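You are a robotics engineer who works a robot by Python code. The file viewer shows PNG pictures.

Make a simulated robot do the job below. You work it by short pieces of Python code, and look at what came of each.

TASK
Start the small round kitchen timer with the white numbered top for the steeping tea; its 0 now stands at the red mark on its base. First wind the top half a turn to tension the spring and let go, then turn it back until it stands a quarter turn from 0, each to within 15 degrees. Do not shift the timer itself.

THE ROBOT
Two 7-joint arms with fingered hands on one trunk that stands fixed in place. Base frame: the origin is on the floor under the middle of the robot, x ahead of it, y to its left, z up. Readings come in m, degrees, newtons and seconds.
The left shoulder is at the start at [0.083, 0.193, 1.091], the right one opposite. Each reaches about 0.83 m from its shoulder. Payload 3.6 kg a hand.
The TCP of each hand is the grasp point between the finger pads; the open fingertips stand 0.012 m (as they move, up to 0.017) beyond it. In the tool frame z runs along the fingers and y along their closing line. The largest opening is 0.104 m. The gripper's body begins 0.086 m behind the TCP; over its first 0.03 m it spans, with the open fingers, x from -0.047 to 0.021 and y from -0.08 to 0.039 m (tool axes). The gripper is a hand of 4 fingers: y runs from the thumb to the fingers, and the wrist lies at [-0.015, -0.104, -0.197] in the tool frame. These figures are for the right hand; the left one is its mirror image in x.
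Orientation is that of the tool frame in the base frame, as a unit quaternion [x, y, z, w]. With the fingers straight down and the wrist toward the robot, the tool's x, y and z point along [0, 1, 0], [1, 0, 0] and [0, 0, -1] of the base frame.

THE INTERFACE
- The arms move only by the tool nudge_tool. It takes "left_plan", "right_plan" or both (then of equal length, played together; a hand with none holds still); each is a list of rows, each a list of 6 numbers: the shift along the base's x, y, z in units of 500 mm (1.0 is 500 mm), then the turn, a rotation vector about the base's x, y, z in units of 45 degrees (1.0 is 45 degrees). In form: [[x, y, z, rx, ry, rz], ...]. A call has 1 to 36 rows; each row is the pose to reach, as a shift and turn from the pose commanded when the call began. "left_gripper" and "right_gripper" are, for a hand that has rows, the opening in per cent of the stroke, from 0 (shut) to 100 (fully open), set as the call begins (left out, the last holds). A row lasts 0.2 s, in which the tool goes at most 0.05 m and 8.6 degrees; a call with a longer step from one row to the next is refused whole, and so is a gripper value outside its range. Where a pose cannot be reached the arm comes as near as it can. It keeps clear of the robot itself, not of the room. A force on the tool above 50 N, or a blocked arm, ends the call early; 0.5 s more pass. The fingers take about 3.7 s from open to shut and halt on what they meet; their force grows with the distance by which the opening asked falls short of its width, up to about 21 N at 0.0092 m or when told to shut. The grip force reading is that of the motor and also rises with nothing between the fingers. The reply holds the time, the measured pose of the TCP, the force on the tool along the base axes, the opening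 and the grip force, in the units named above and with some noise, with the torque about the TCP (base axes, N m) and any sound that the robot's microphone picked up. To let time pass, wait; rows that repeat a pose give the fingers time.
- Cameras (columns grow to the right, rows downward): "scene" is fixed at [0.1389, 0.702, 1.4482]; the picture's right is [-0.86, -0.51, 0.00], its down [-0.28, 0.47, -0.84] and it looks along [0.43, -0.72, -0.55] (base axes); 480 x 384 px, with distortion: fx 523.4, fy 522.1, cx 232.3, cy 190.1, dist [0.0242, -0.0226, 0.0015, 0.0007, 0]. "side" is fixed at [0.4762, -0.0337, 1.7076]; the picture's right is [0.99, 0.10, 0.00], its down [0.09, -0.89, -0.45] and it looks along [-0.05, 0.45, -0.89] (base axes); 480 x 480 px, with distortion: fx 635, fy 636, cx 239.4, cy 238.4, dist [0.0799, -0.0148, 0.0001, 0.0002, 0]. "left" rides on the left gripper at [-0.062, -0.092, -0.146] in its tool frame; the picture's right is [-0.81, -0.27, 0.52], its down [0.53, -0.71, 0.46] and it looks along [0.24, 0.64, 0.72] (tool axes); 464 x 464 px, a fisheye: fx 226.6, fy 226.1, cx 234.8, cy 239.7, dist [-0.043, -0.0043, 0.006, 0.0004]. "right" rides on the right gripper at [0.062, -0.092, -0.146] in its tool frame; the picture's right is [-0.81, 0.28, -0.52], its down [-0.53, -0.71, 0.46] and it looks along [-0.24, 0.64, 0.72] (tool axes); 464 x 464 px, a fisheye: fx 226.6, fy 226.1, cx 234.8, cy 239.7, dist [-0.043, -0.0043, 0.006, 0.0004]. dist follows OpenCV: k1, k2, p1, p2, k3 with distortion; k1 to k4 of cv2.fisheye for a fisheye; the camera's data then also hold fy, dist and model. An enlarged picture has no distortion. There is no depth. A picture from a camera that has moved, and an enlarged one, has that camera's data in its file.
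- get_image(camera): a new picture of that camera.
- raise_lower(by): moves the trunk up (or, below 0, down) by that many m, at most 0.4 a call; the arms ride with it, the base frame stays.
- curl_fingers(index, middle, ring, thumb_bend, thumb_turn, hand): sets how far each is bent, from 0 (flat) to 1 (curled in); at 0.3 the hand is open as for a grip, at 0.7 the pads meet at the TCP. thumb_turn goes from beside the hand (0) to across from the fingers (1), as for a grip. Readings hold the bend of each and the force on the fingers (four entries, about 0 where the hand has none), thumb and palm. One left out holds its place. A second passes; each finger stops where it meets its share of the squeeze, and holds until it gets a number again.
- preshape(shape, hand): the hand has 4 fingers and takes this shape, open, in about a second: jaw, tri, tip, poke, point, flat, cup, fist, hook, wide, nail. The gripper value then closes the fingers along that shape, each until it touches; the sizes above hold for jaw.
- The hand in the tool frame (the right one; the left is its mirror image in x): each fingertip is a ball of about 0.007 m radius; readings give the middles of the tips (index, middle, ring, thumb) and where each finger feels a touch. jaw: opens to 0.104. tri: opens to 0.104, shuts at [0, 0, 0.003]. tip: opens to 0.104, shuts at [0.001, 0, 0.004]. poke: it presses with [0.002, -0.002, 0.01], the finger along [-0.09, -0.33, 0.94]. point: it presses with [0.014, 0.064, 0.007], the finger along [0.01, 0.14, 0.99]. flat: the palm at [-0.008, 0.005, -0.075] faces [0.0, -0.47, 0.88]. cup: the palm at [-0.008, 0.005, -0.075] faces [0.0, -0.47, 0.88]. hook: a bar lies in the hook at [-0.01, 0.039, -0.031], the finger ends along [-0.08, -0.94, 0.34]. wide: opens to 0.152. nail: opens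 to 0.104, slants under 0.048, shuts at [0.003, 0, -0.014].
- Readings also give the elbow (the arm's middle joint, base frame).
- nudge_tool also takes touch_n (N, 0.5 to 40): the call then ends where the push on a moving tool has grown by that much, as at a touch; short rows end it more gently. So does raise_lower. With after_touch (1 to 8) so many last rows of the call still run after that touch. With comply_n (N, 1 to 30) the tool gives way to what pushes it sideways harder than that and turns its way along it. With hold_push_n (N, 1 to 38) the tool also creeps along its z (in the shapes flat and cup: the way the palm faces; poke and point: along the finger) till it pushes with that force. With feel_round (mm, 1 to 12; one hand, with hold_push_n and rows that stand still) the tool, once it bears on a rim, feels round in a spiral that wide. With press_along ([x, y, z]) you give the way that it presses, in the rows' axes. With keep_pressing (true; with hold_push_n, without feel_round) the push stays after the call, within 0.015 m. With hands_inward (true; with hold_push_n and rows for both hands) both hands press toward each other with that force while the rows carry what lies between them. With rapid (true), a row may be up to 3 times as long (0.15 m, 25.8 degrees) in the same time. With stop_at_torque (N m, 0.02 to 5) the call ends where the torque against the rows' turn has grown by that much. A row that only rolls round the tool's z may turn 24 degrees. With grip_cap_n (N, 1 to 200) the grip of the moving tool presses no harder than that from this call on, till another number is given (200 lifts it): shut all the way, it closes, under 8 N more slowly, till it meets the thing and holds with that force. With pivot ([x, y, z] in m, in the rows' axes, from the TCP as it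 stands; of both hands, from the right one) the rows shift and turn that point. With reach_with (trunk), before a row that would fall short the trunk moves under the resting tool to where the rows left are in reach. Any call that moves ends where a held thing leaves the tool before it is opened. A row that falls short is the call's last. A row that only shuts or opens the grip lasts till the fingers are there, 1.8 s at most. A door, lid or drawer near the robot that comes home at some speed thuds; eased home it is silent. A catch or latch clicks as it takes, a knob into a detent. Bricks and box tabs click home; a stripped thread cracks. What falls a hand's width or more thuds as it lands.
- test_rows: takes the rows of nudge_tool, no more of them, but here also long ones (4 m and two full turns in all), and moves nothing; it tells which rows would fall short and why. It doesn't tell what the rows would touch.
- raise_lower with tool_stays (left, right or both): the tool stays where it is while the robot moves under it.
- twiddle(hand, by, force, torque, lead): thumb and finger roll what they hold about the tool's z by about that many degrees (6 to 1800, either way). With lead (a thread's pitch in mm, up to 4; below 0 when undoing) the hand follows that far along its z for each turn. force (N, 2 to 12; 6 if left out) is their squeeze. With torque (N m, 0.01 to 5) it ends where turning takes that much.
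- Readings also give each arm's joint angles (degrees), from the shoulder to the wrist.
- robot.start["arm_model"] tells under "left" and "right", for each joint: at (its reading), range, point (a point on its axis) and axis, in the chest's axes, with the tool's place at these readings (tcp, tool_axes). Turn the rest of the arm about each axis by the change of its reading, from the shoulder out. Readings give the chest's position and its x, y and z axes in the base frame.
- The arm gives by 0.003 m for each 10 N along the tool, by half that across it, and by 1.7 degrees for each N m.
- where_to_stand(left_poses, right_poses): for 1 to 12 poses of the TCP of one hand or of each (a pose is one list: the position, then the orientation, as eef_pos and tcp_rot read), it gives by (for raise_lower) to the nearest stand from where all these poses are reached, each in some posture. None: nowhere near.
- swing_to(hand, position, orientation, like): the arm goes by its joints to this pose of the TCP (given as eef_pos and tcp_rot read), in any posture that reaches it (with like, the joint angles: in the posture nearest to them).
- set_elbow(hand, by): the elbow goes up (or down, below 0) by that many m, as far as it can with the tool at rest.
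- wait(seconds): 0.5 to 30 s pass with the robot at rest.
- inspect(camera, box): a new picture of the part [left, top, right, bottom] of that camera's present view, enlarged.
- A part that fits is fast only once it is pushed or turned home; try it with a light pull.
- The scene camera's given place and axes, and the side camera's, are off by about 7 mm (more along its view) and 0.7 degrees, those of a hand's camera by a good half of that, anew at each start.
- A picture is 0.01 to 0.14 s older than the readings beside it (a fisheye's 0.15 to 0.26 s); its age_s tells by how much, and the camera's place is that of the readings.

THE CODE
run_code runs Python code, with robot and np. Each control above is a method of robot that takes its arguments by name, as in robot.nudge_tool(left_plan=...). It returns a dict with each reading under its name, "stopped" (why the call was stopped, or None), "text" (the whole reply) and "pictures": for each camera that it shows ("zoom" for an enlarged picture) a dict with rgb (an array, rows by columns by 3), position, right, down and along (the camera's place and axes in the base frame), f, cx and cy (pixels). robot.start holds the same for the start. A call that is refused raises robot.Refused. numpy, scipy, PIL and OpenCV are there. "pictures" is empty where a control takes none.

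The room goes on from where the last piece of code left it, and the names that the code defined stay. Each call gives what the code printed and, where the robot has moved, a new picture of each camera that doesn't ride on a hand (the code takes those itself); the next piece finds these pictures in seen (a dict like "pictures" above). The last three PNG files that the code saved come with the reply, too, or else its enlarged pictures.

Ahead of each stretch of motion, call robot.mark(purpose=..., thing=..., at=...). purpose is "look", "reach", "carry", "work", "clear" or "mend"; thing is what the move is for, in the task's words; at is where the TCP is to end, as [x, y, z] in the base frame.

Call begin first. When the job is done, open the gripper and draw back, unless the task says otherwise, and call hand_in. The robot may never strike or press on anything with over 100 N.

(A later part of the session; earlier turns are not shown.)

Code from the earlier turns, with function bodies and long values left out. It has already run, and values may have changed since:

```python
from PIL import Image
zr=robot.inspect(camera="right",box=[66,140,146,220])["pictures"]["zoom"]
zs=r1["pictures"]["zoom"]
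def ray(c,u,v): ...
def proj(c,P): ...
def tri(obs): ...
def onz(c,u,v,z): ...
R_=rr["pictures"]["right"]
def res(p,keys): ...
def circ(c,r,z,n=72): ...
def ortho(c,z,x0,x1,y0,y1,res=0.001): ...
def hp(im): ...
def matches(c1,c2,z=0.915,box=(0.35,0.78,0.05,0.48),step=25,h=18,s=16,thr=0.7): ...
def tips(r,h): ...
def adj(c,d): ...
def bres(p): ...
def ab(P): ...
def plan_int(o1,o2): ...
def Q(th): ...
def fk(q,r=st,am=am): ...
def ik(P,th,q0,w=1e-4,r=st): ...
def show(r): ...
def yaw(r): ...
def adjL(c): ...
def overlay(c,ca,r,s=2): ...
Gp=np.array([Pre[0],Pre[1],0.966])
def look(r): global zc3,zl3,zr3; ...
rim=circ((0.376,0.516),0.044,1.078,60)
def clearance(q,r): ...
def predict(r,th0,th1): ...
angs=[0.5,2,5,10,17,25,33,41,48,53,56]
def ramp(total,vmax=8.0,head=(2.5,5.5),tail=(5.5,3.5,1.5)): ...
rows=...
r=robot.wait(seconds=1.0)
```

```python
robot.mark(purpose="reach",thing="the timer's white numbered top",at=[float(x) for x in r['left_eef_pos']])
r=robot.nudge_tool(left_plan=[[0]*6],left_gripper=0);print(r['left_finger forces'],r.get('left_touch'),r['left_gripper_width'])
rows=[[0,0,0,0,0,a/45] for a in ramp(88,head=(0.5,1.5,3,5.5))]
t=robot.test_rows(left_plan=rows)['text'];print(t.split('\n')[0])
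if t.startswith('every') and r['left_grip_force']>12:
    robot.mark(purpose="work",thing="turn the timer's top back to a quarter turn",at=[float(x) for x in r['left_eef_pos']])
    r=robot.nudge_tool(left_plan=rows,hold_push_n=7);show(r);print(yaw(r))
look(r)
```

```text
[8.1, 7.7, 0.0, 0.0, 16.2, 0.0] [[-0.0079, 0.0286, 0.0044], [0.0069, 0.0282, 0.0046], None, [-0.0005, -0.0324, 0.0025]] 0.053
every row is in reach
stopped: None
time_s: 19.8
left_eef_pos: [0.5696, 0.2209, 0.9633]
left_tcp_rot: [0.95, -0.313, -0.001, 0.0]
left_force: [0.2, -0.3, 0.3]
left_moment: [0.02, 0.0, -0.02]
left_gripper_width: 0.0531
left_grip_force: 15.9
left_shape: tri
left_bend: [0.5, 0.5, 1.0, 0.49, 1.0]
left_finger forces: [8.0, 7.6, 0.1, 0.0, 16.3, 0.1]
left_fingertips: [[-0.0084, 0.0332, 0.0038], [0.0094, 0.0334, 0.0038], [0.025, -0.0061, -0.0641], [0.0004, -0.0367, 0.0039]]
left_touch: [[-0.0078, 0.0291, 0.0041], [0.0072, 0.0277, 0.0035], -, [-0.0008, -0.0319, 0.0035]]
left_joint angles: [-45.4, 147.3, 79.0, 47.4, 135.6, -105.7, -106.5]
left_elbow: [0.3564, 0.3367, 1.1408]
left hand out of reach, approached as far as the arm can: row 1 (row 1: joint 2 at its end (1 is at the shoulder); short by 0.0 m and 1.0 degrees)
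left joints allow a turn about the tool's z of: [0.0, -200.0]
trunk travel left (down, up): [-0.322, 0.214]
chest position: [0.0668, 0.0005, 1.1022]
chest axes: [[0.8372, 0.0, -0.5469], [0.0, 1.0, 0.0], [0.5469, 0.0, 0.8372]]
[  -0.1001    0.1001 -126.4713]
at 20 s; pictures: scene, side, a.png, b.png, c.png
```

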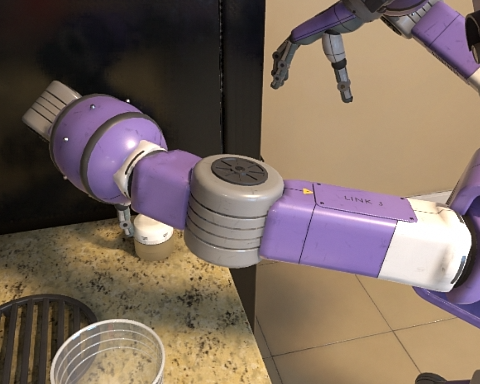

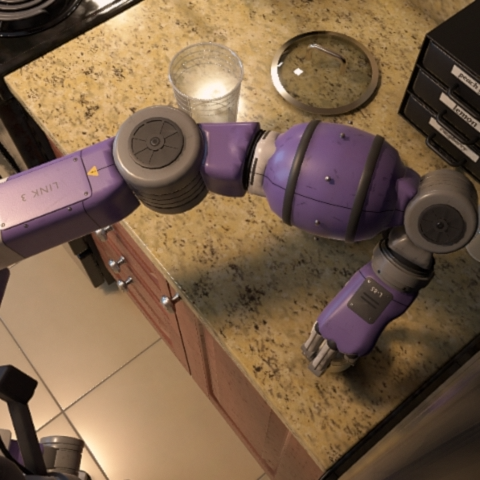

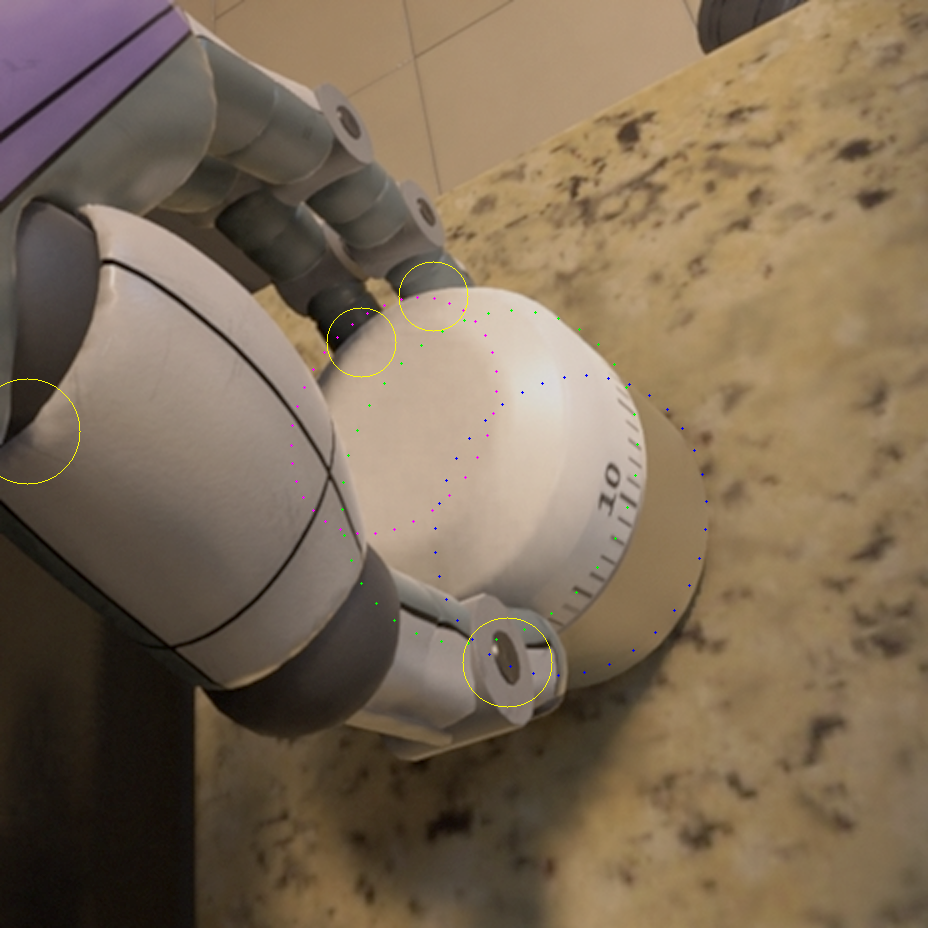

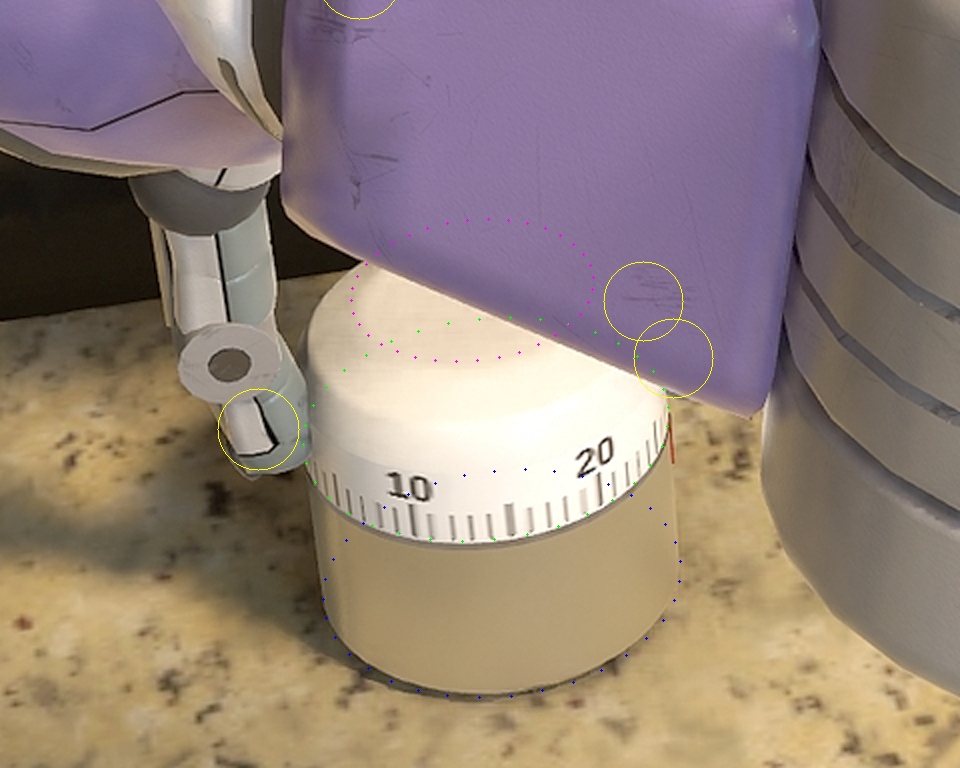

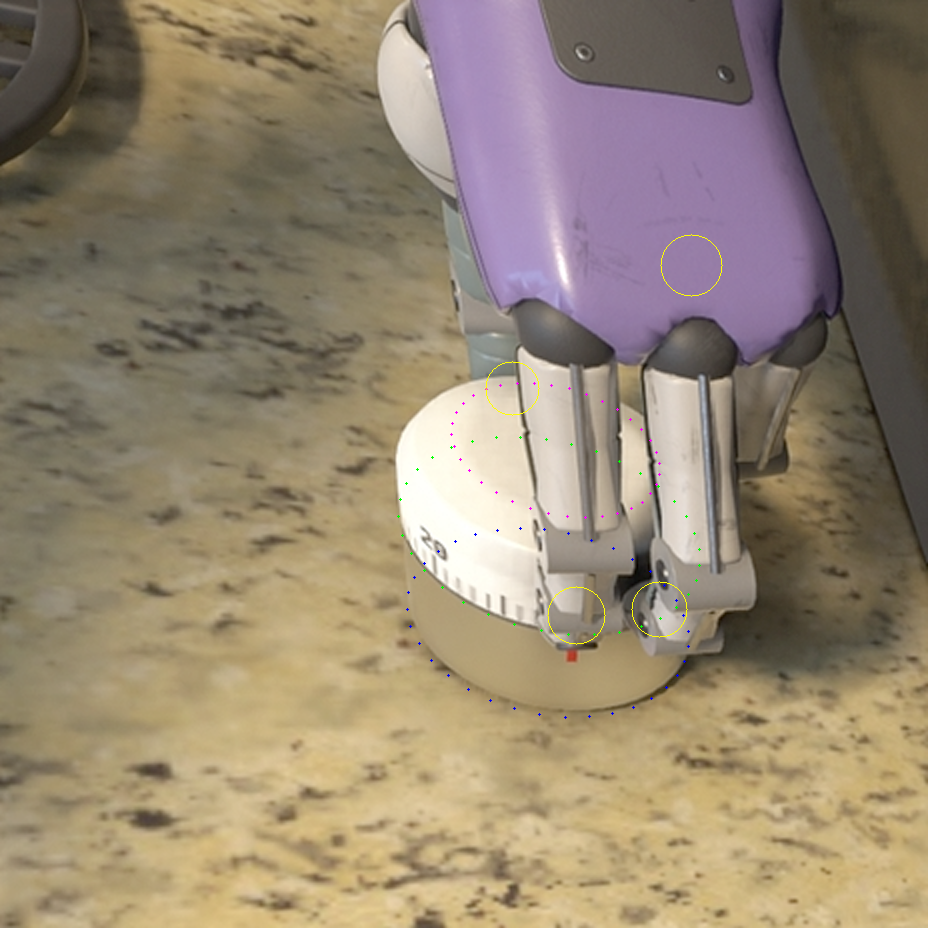

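```python
rows=[[0,0,0,0,0,a/45] for a in ramp(89,head=(3.5,3,4,6))]
r=robot.nudge_tool(left_plan=rows,hold_push_n=7);show(r);print(yaw(r))
look(r)
```

```text
stopped: None
time_s: 20.2
left_eef_pos: [0.5697, 0.2209, 0.9633]
left_tcp_rot: [0.95, -0.312, -0.001, 0.0]
left_force: [0.4, -0.2, -0.2]
left_moment: [-0.02, 0.0, -0.02]
left_gripper_width: 0.0531
left_grip_force: 16.3
left_shape: tri
left_bend: [0.5, 0.5, 1.0, 0.49, 1.0]
left_finger forces: [8.1, 7.6, 0.0, 0.1, 16.3, 0.0]
left_fingertips: [[-0.0084, 0.0332, 0.0038], [0.0094, 0.0334, 0.0038], [0.0249, -0.0051, -0.0644], [0.0004, -0.0367, 0.0039]]
left_touch: [[-0.008, 0.0291, 0.0041], [0.0077, 0.0288, 0.0038], -, [0.0004, -0.0326, 0.0043]]
left_joint angles: [-45.4, 147.3, 79.0, 47.4, 135.6, -105.7, -106.5]
left_elbow: [0.3564, 0.3367, 1.1408]
left hand out of reach, approached as far as the arm can: row 1 (row 1: joint 2 at its end (1 is at the shoulder); short by 0.0 m and 4.0 degrees)
left joints allow a turn about the tool's z of: [0.0, -200.0]
trunk travel left (down, up): [-0.322, 0.214]
chest position: [0.0668, 0.0005, 1.1022]
chest axes: [[0.8372, 0.0, -0.5469], [0.0, 1.0, 0.0], [0.5469, 0.0, 0.8372]]
[  -0.1001    0.1001 -126.3625]
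at 20 s; pictures: scene, side, a.png, b.png, c.png
```

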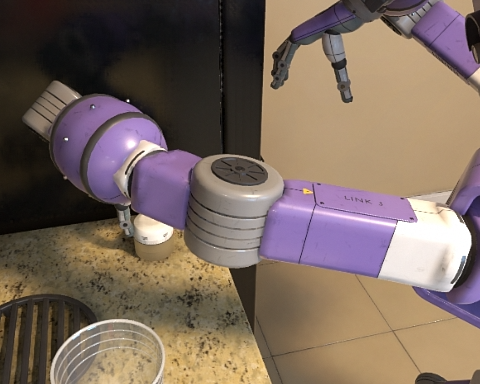

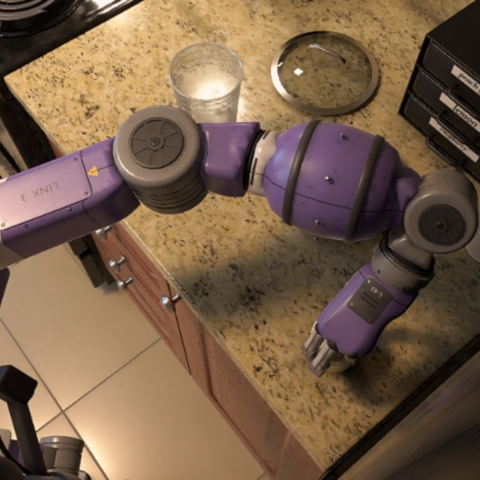

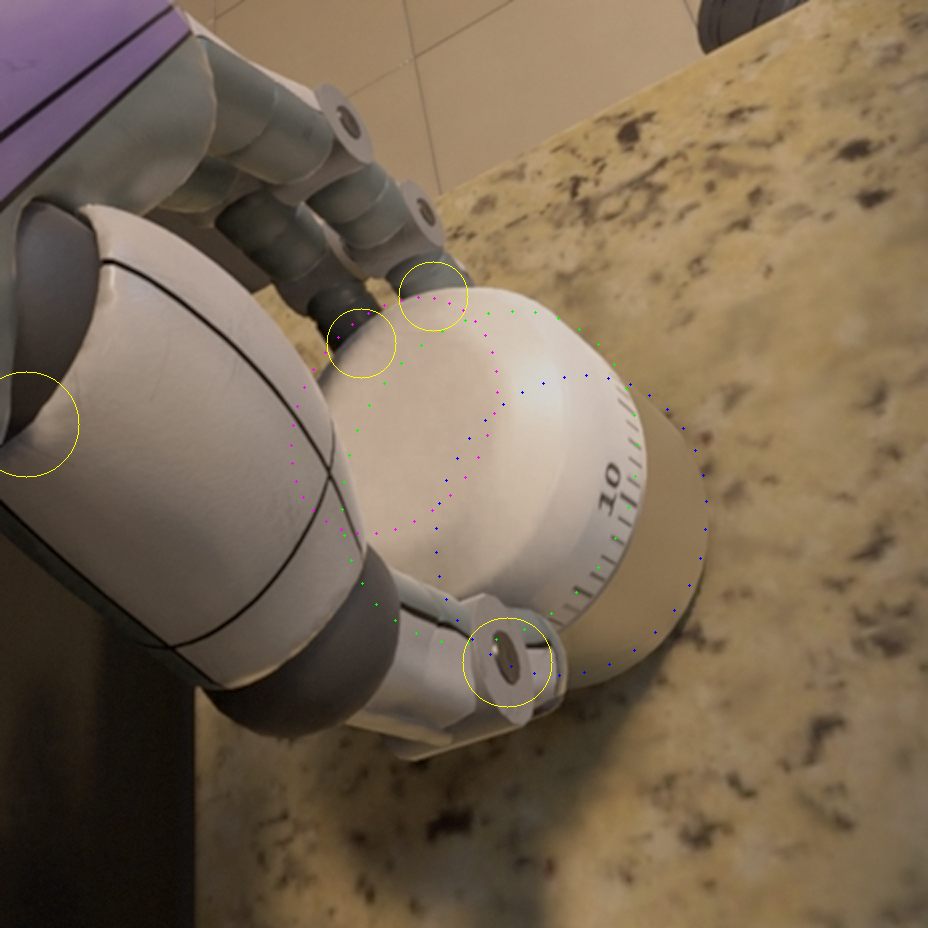

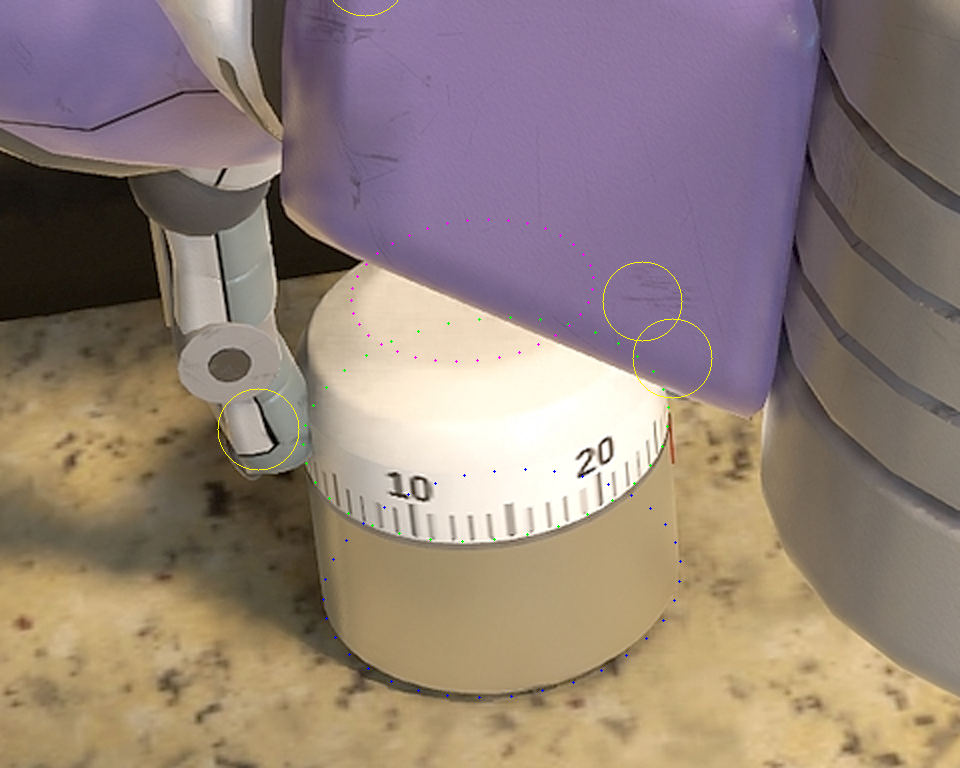

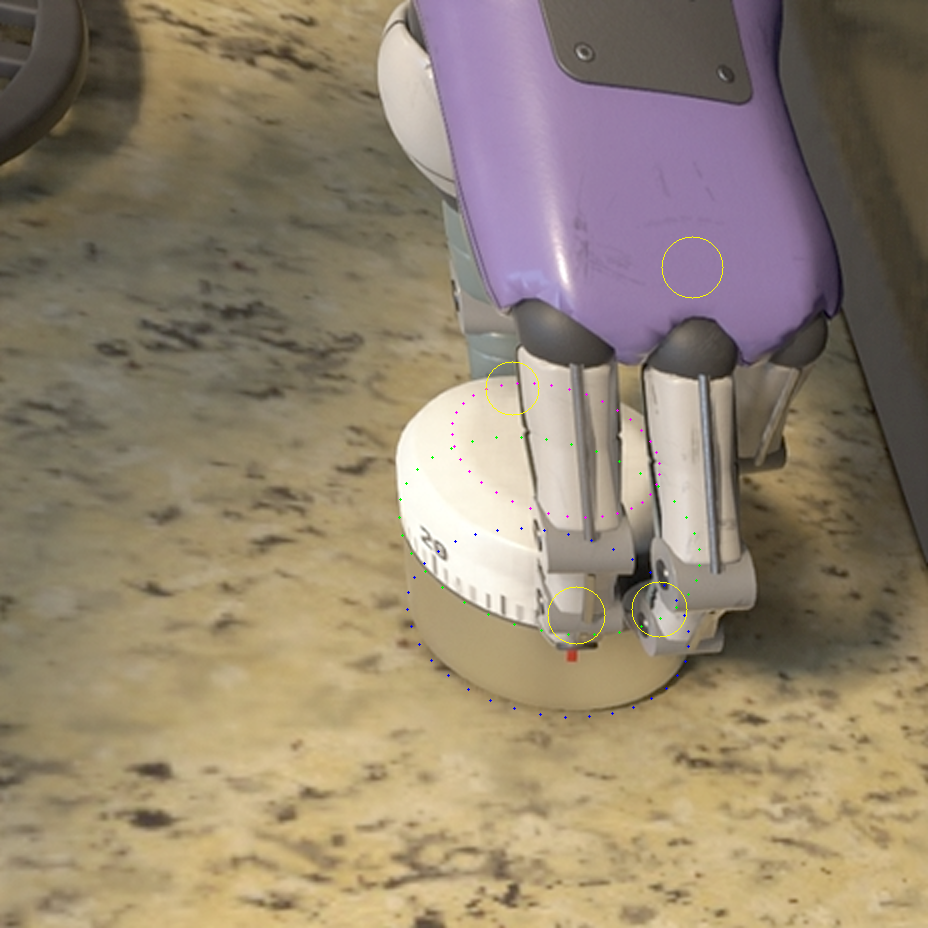

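```python
rows=[[0,0,-.0006/.5,0,0,3/45],[0,0,-.001/.5,0,0,6/45]]
print(robot.test_rows(left_plan=rows)['text'].split('\n')[0])
r=robot.nudge_tool(left_plan=rows);print(r['left_joint angles'],r['left_force'],r['left_eef_pos'],yaw(r))
if yaw(r)[2]>-123 and r['stopped'] is None:
    rows=[[0,0,0,0,0,a/45] for a in ramp(-37.5-yaw(r)[2],head=(1.5,3,5.5))]
    r=robot.nudge_tool(left_plan=rows,hold_push_n=7)
show(r);print(yaw(r))
look(r)
```

```text
every row is in reach
[-45.1, 144.9, 79.0, 50.8, 136.3, -101.9, -101.3] [0.9, 0.9, 1.7] [0.5696, 0.2206, 0.963] [  -0.0984   -0.0984 -121.2138]
stopped: None
time_s: 24.2
left_eef_pos: [0.5691, 0.2206, 0.9633]
left_tcp_rot: [0.896, 0.443, 0.004, 0.001]
left_force: [1.5, 3.2, 7.7]
left_moment: [0.08, 0.08, -0.05]
left_gripper_width: 0.0524
left_grip_force: 15.6
left_shape: tri
left_bend: [0.5, 0.51, 1.0, 0.5, 1.0]
left_finger forces: [7.5, 8.9, 0.0, 0.0, 16.5, 0.1]
left_fingertips: [[-0.0084, 0.0332, 0.0038], [0.0091, 0.0323, 0.0037], [0.0251, -0.0043, -0.0658], [0.0004, -0.0367, 0.0039]]
left_touch: [[-0.0081, 0.028, 0.0039], [0.0076, 0.0281, 0.0041], -, [0.0001, -0.0318, 0.0025]]
left_joint angles: [-24.5, 121.4, 59.3, 100.5, 105.8, -47.5, -0.8]
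left_elbow: [0.247, 0.4467, 1.1754]
left joints allow a turn about the tool's z of: [90.0, -120.0]
trunk travel left (down, up): [-0.322, 0.214]
chest position: [0.0664, 0.0006, 1.1023]
chest axes: [[0.8375, 0.0, -0.5465], [0.0, 1.0, -0.0001], [0.5465, 0.0001, 0.8375]]
[  0.2476  -0.4126 -37.3824]
at 24 s; pictures: scene, side, a.png, b.png, c.png
```

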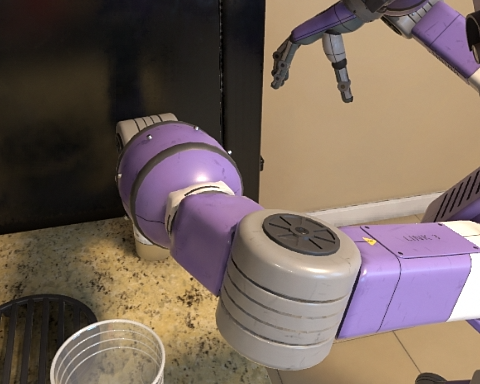

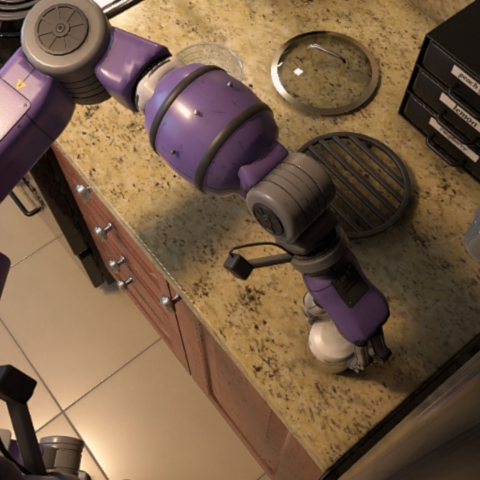

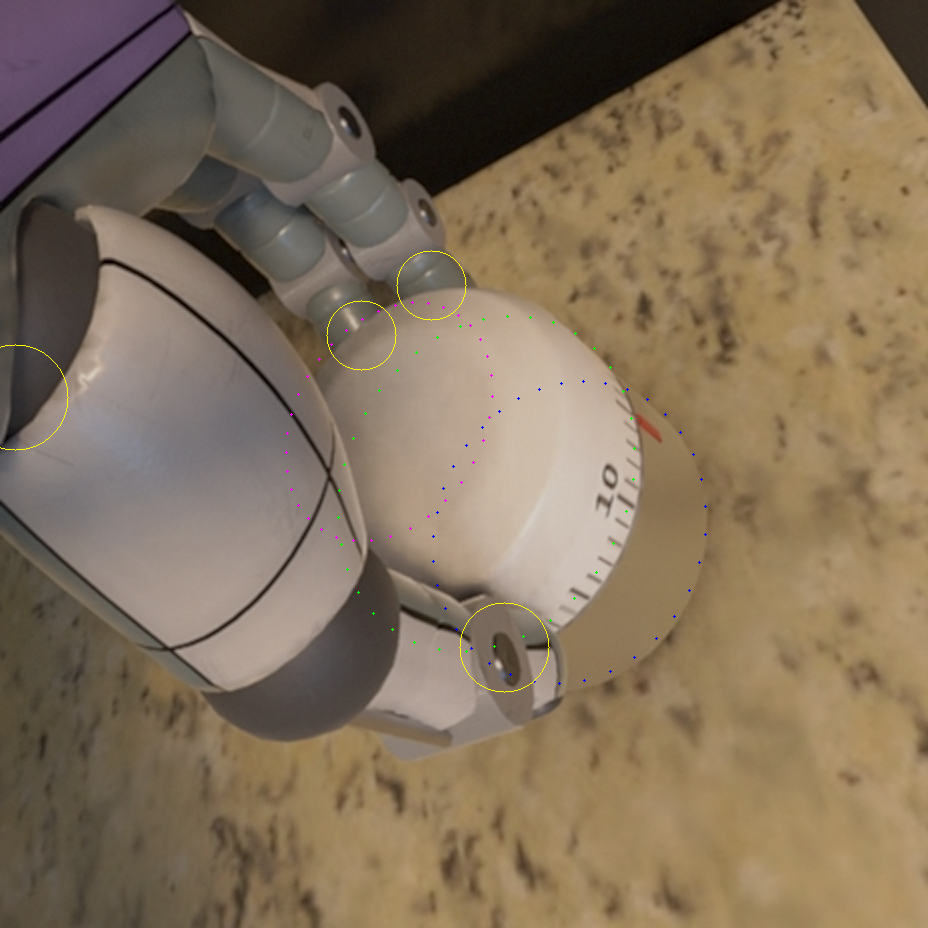

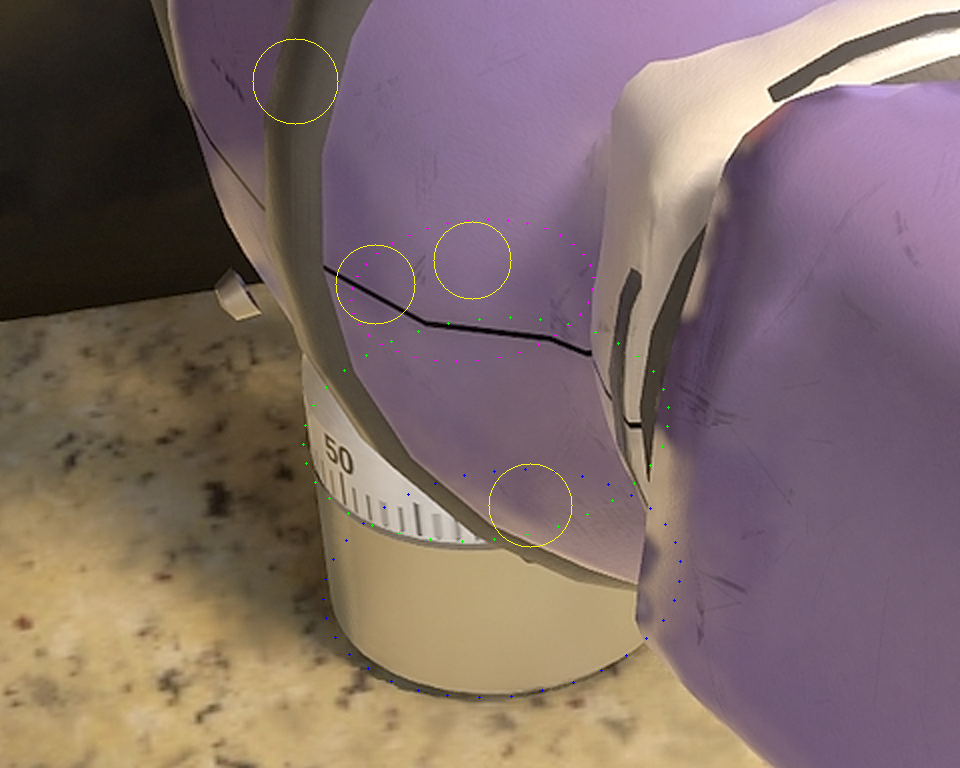

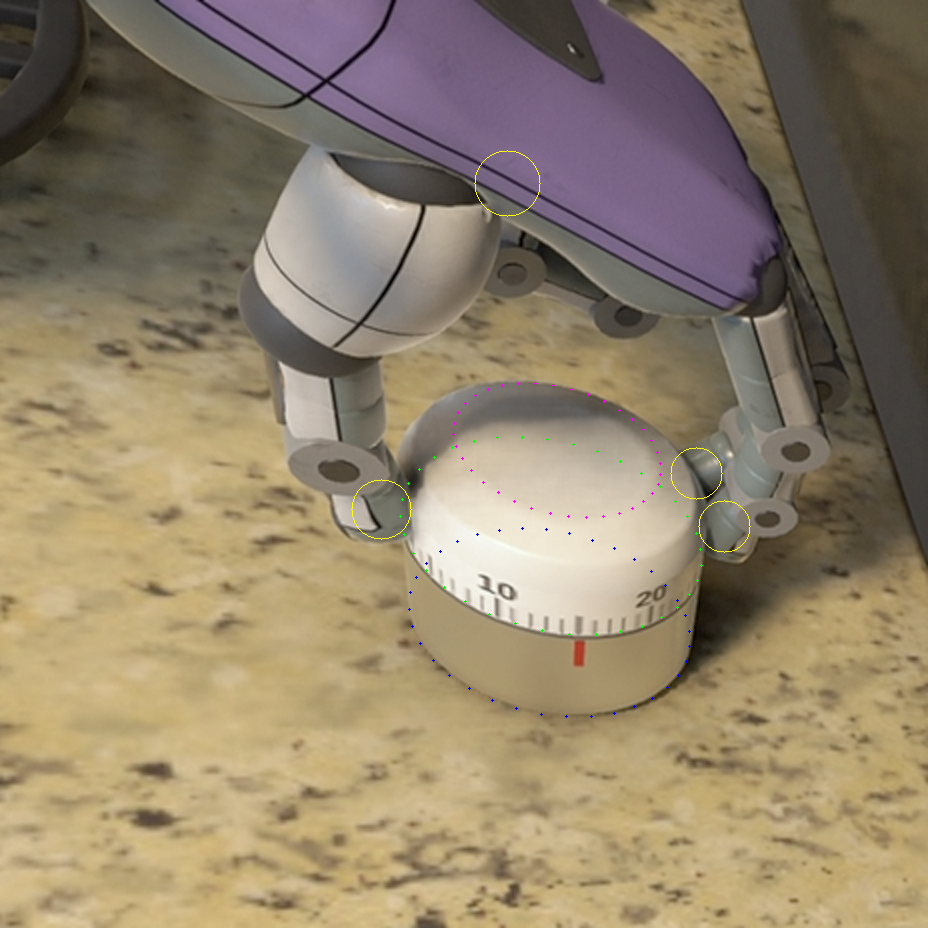

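```python
Pn=np.array(r['left_eef_pos']);d=np.array([-0.08,0.02,0.14])
n=8;rows=[];q=np.array(r['left_joint angles']);cl=[]
for i in range(1,n+1):
    t=i/n;s=3*t*t-2*t**3;sx=max(0,(s-.2)/.8)**1.5
    dd=d*np.array([sx,sx,s]);rows.append(list(dd/.5)+[0,0,0])
    q,e=ik(Pn+dd,-37.4,q,r=r);cl.append(round(clearance(q,r),3))
t=robot.test_rows(left_plan=rows)['text'];print(cl,t.split('\n')[0])
robot.mark(purpose="clear",thing="the timer",at=[float(x) for x in Pn+d])
r=robot.nudge_tool(left_plan=[[0]*6],left_gripper=86)
if min(cl)>.03 and t.startswith('every') and r['left_gripper_width']>.08:
    r=robot.nudge_tool(left_plan=rows)
show(r)
e1=robot.inspect(camera="right",box=[66,140,146,220])["pictures"]["zoom"]
e2=robot.inspect(camera="side",box=[295,300,385,390])["pictures"]["zoom"]
Image.fromarray(np.hstack([zr['rgb'],e1['rgb']])).save('a.png')
Image.fromarray(np.hstack([zs['rgb'],e2['rgb']])).save('b.png')
Image.fromarray(np.hstack([R_['rgb'],robot.get_image(camera='right')['pictures']['right']['rgb']])).save('c.png')
```

```text
[np.float64(0.073), np.float64(0.082), np.float64(0.093), np.float64(0.105), np.float64(0.117), np.float64(0.126), np.float64(0.133), np.float64(0.135)] every row is in reach
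stopped: None
time_s: 28.7
left_eef_pos: [0.4881, 0.2385, 1.0958]
left_tcp_rot: [0.896, 0.445, 0.0, 0.0]
left_force: [-0.1, 1.3, 0.0]
left_moment: [0.01, 0.01, 0.0]
left_gripper_width: 0.0901
left_grip_force: 0.1
left_shape: tri
left_bend: [0.36, 0.36, 0.95, 0.35, 0.98]
left_finger forces: [0.0, 0.1, 0.1, 0.0, 0.1, 0.0]
left_fingertips: [[-0.0079, 0.051, 0.0041], [0.009, 0.0519, 0.0041], [0.0248, -0.0067, -0.0546], [0.0001, -0.0531, 0.0028]]
left_joint angles: [-4.4, 114.1, 64.0, 106.0, 114.6, -69.3, 1.7]
left_elbow: [0.1851, 0.4677, 1.2013]
left joints allow a turn about the tool's z of: [100.0, -120.0]
trunk travel left (down, up): [-0.322, 0.214]
chest position: [0.0668, 0.0004, 1.1022]
chest axes: [[0.8372, 0.0001, -0.5468], [0.0, 1.0, 0.0001], [0.5468, 0.0, 0.8372]]
at 29 s; pictures: scene, side, a.png, b.png, c.png
```

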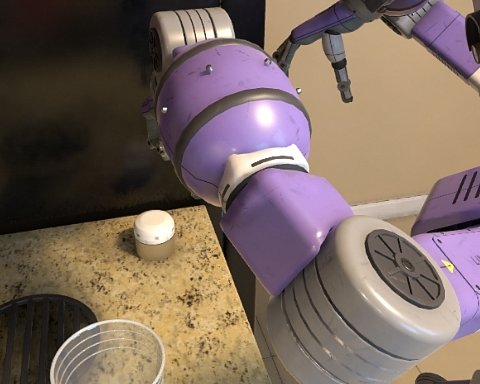

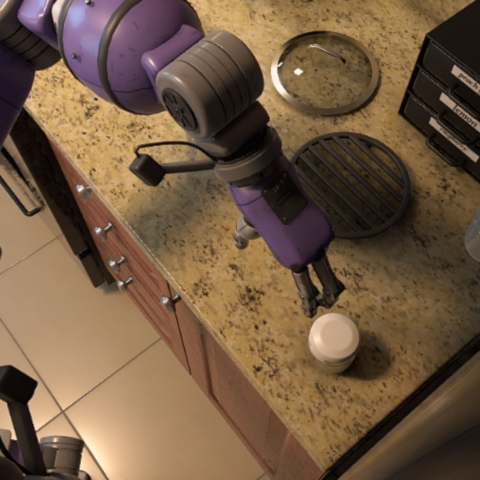

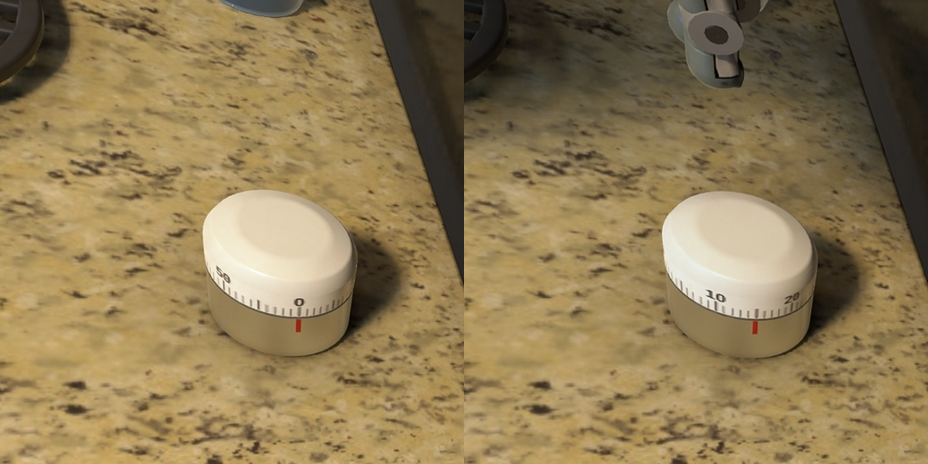

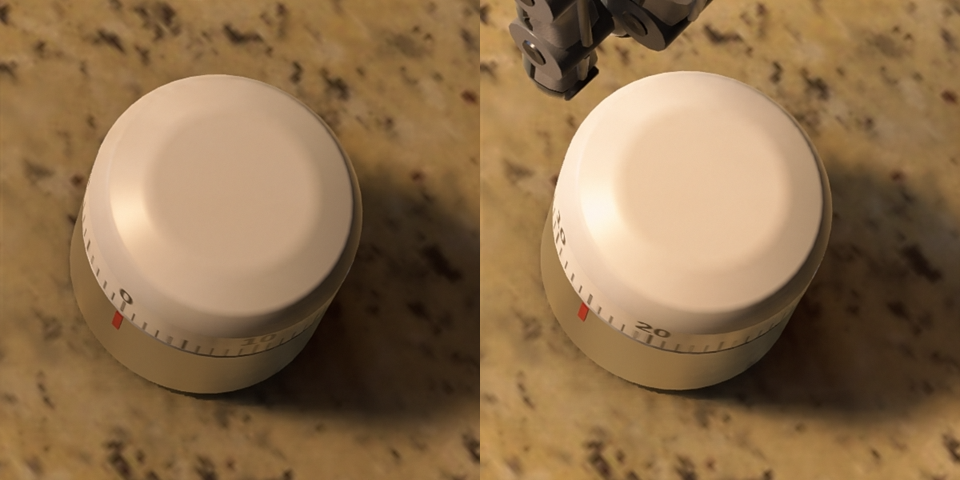

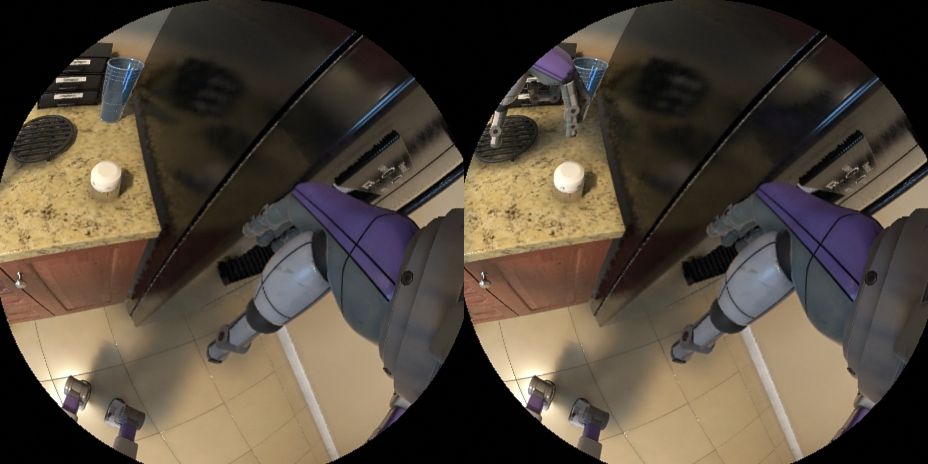

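Request:
hand_in()

```text
Handed in.
```

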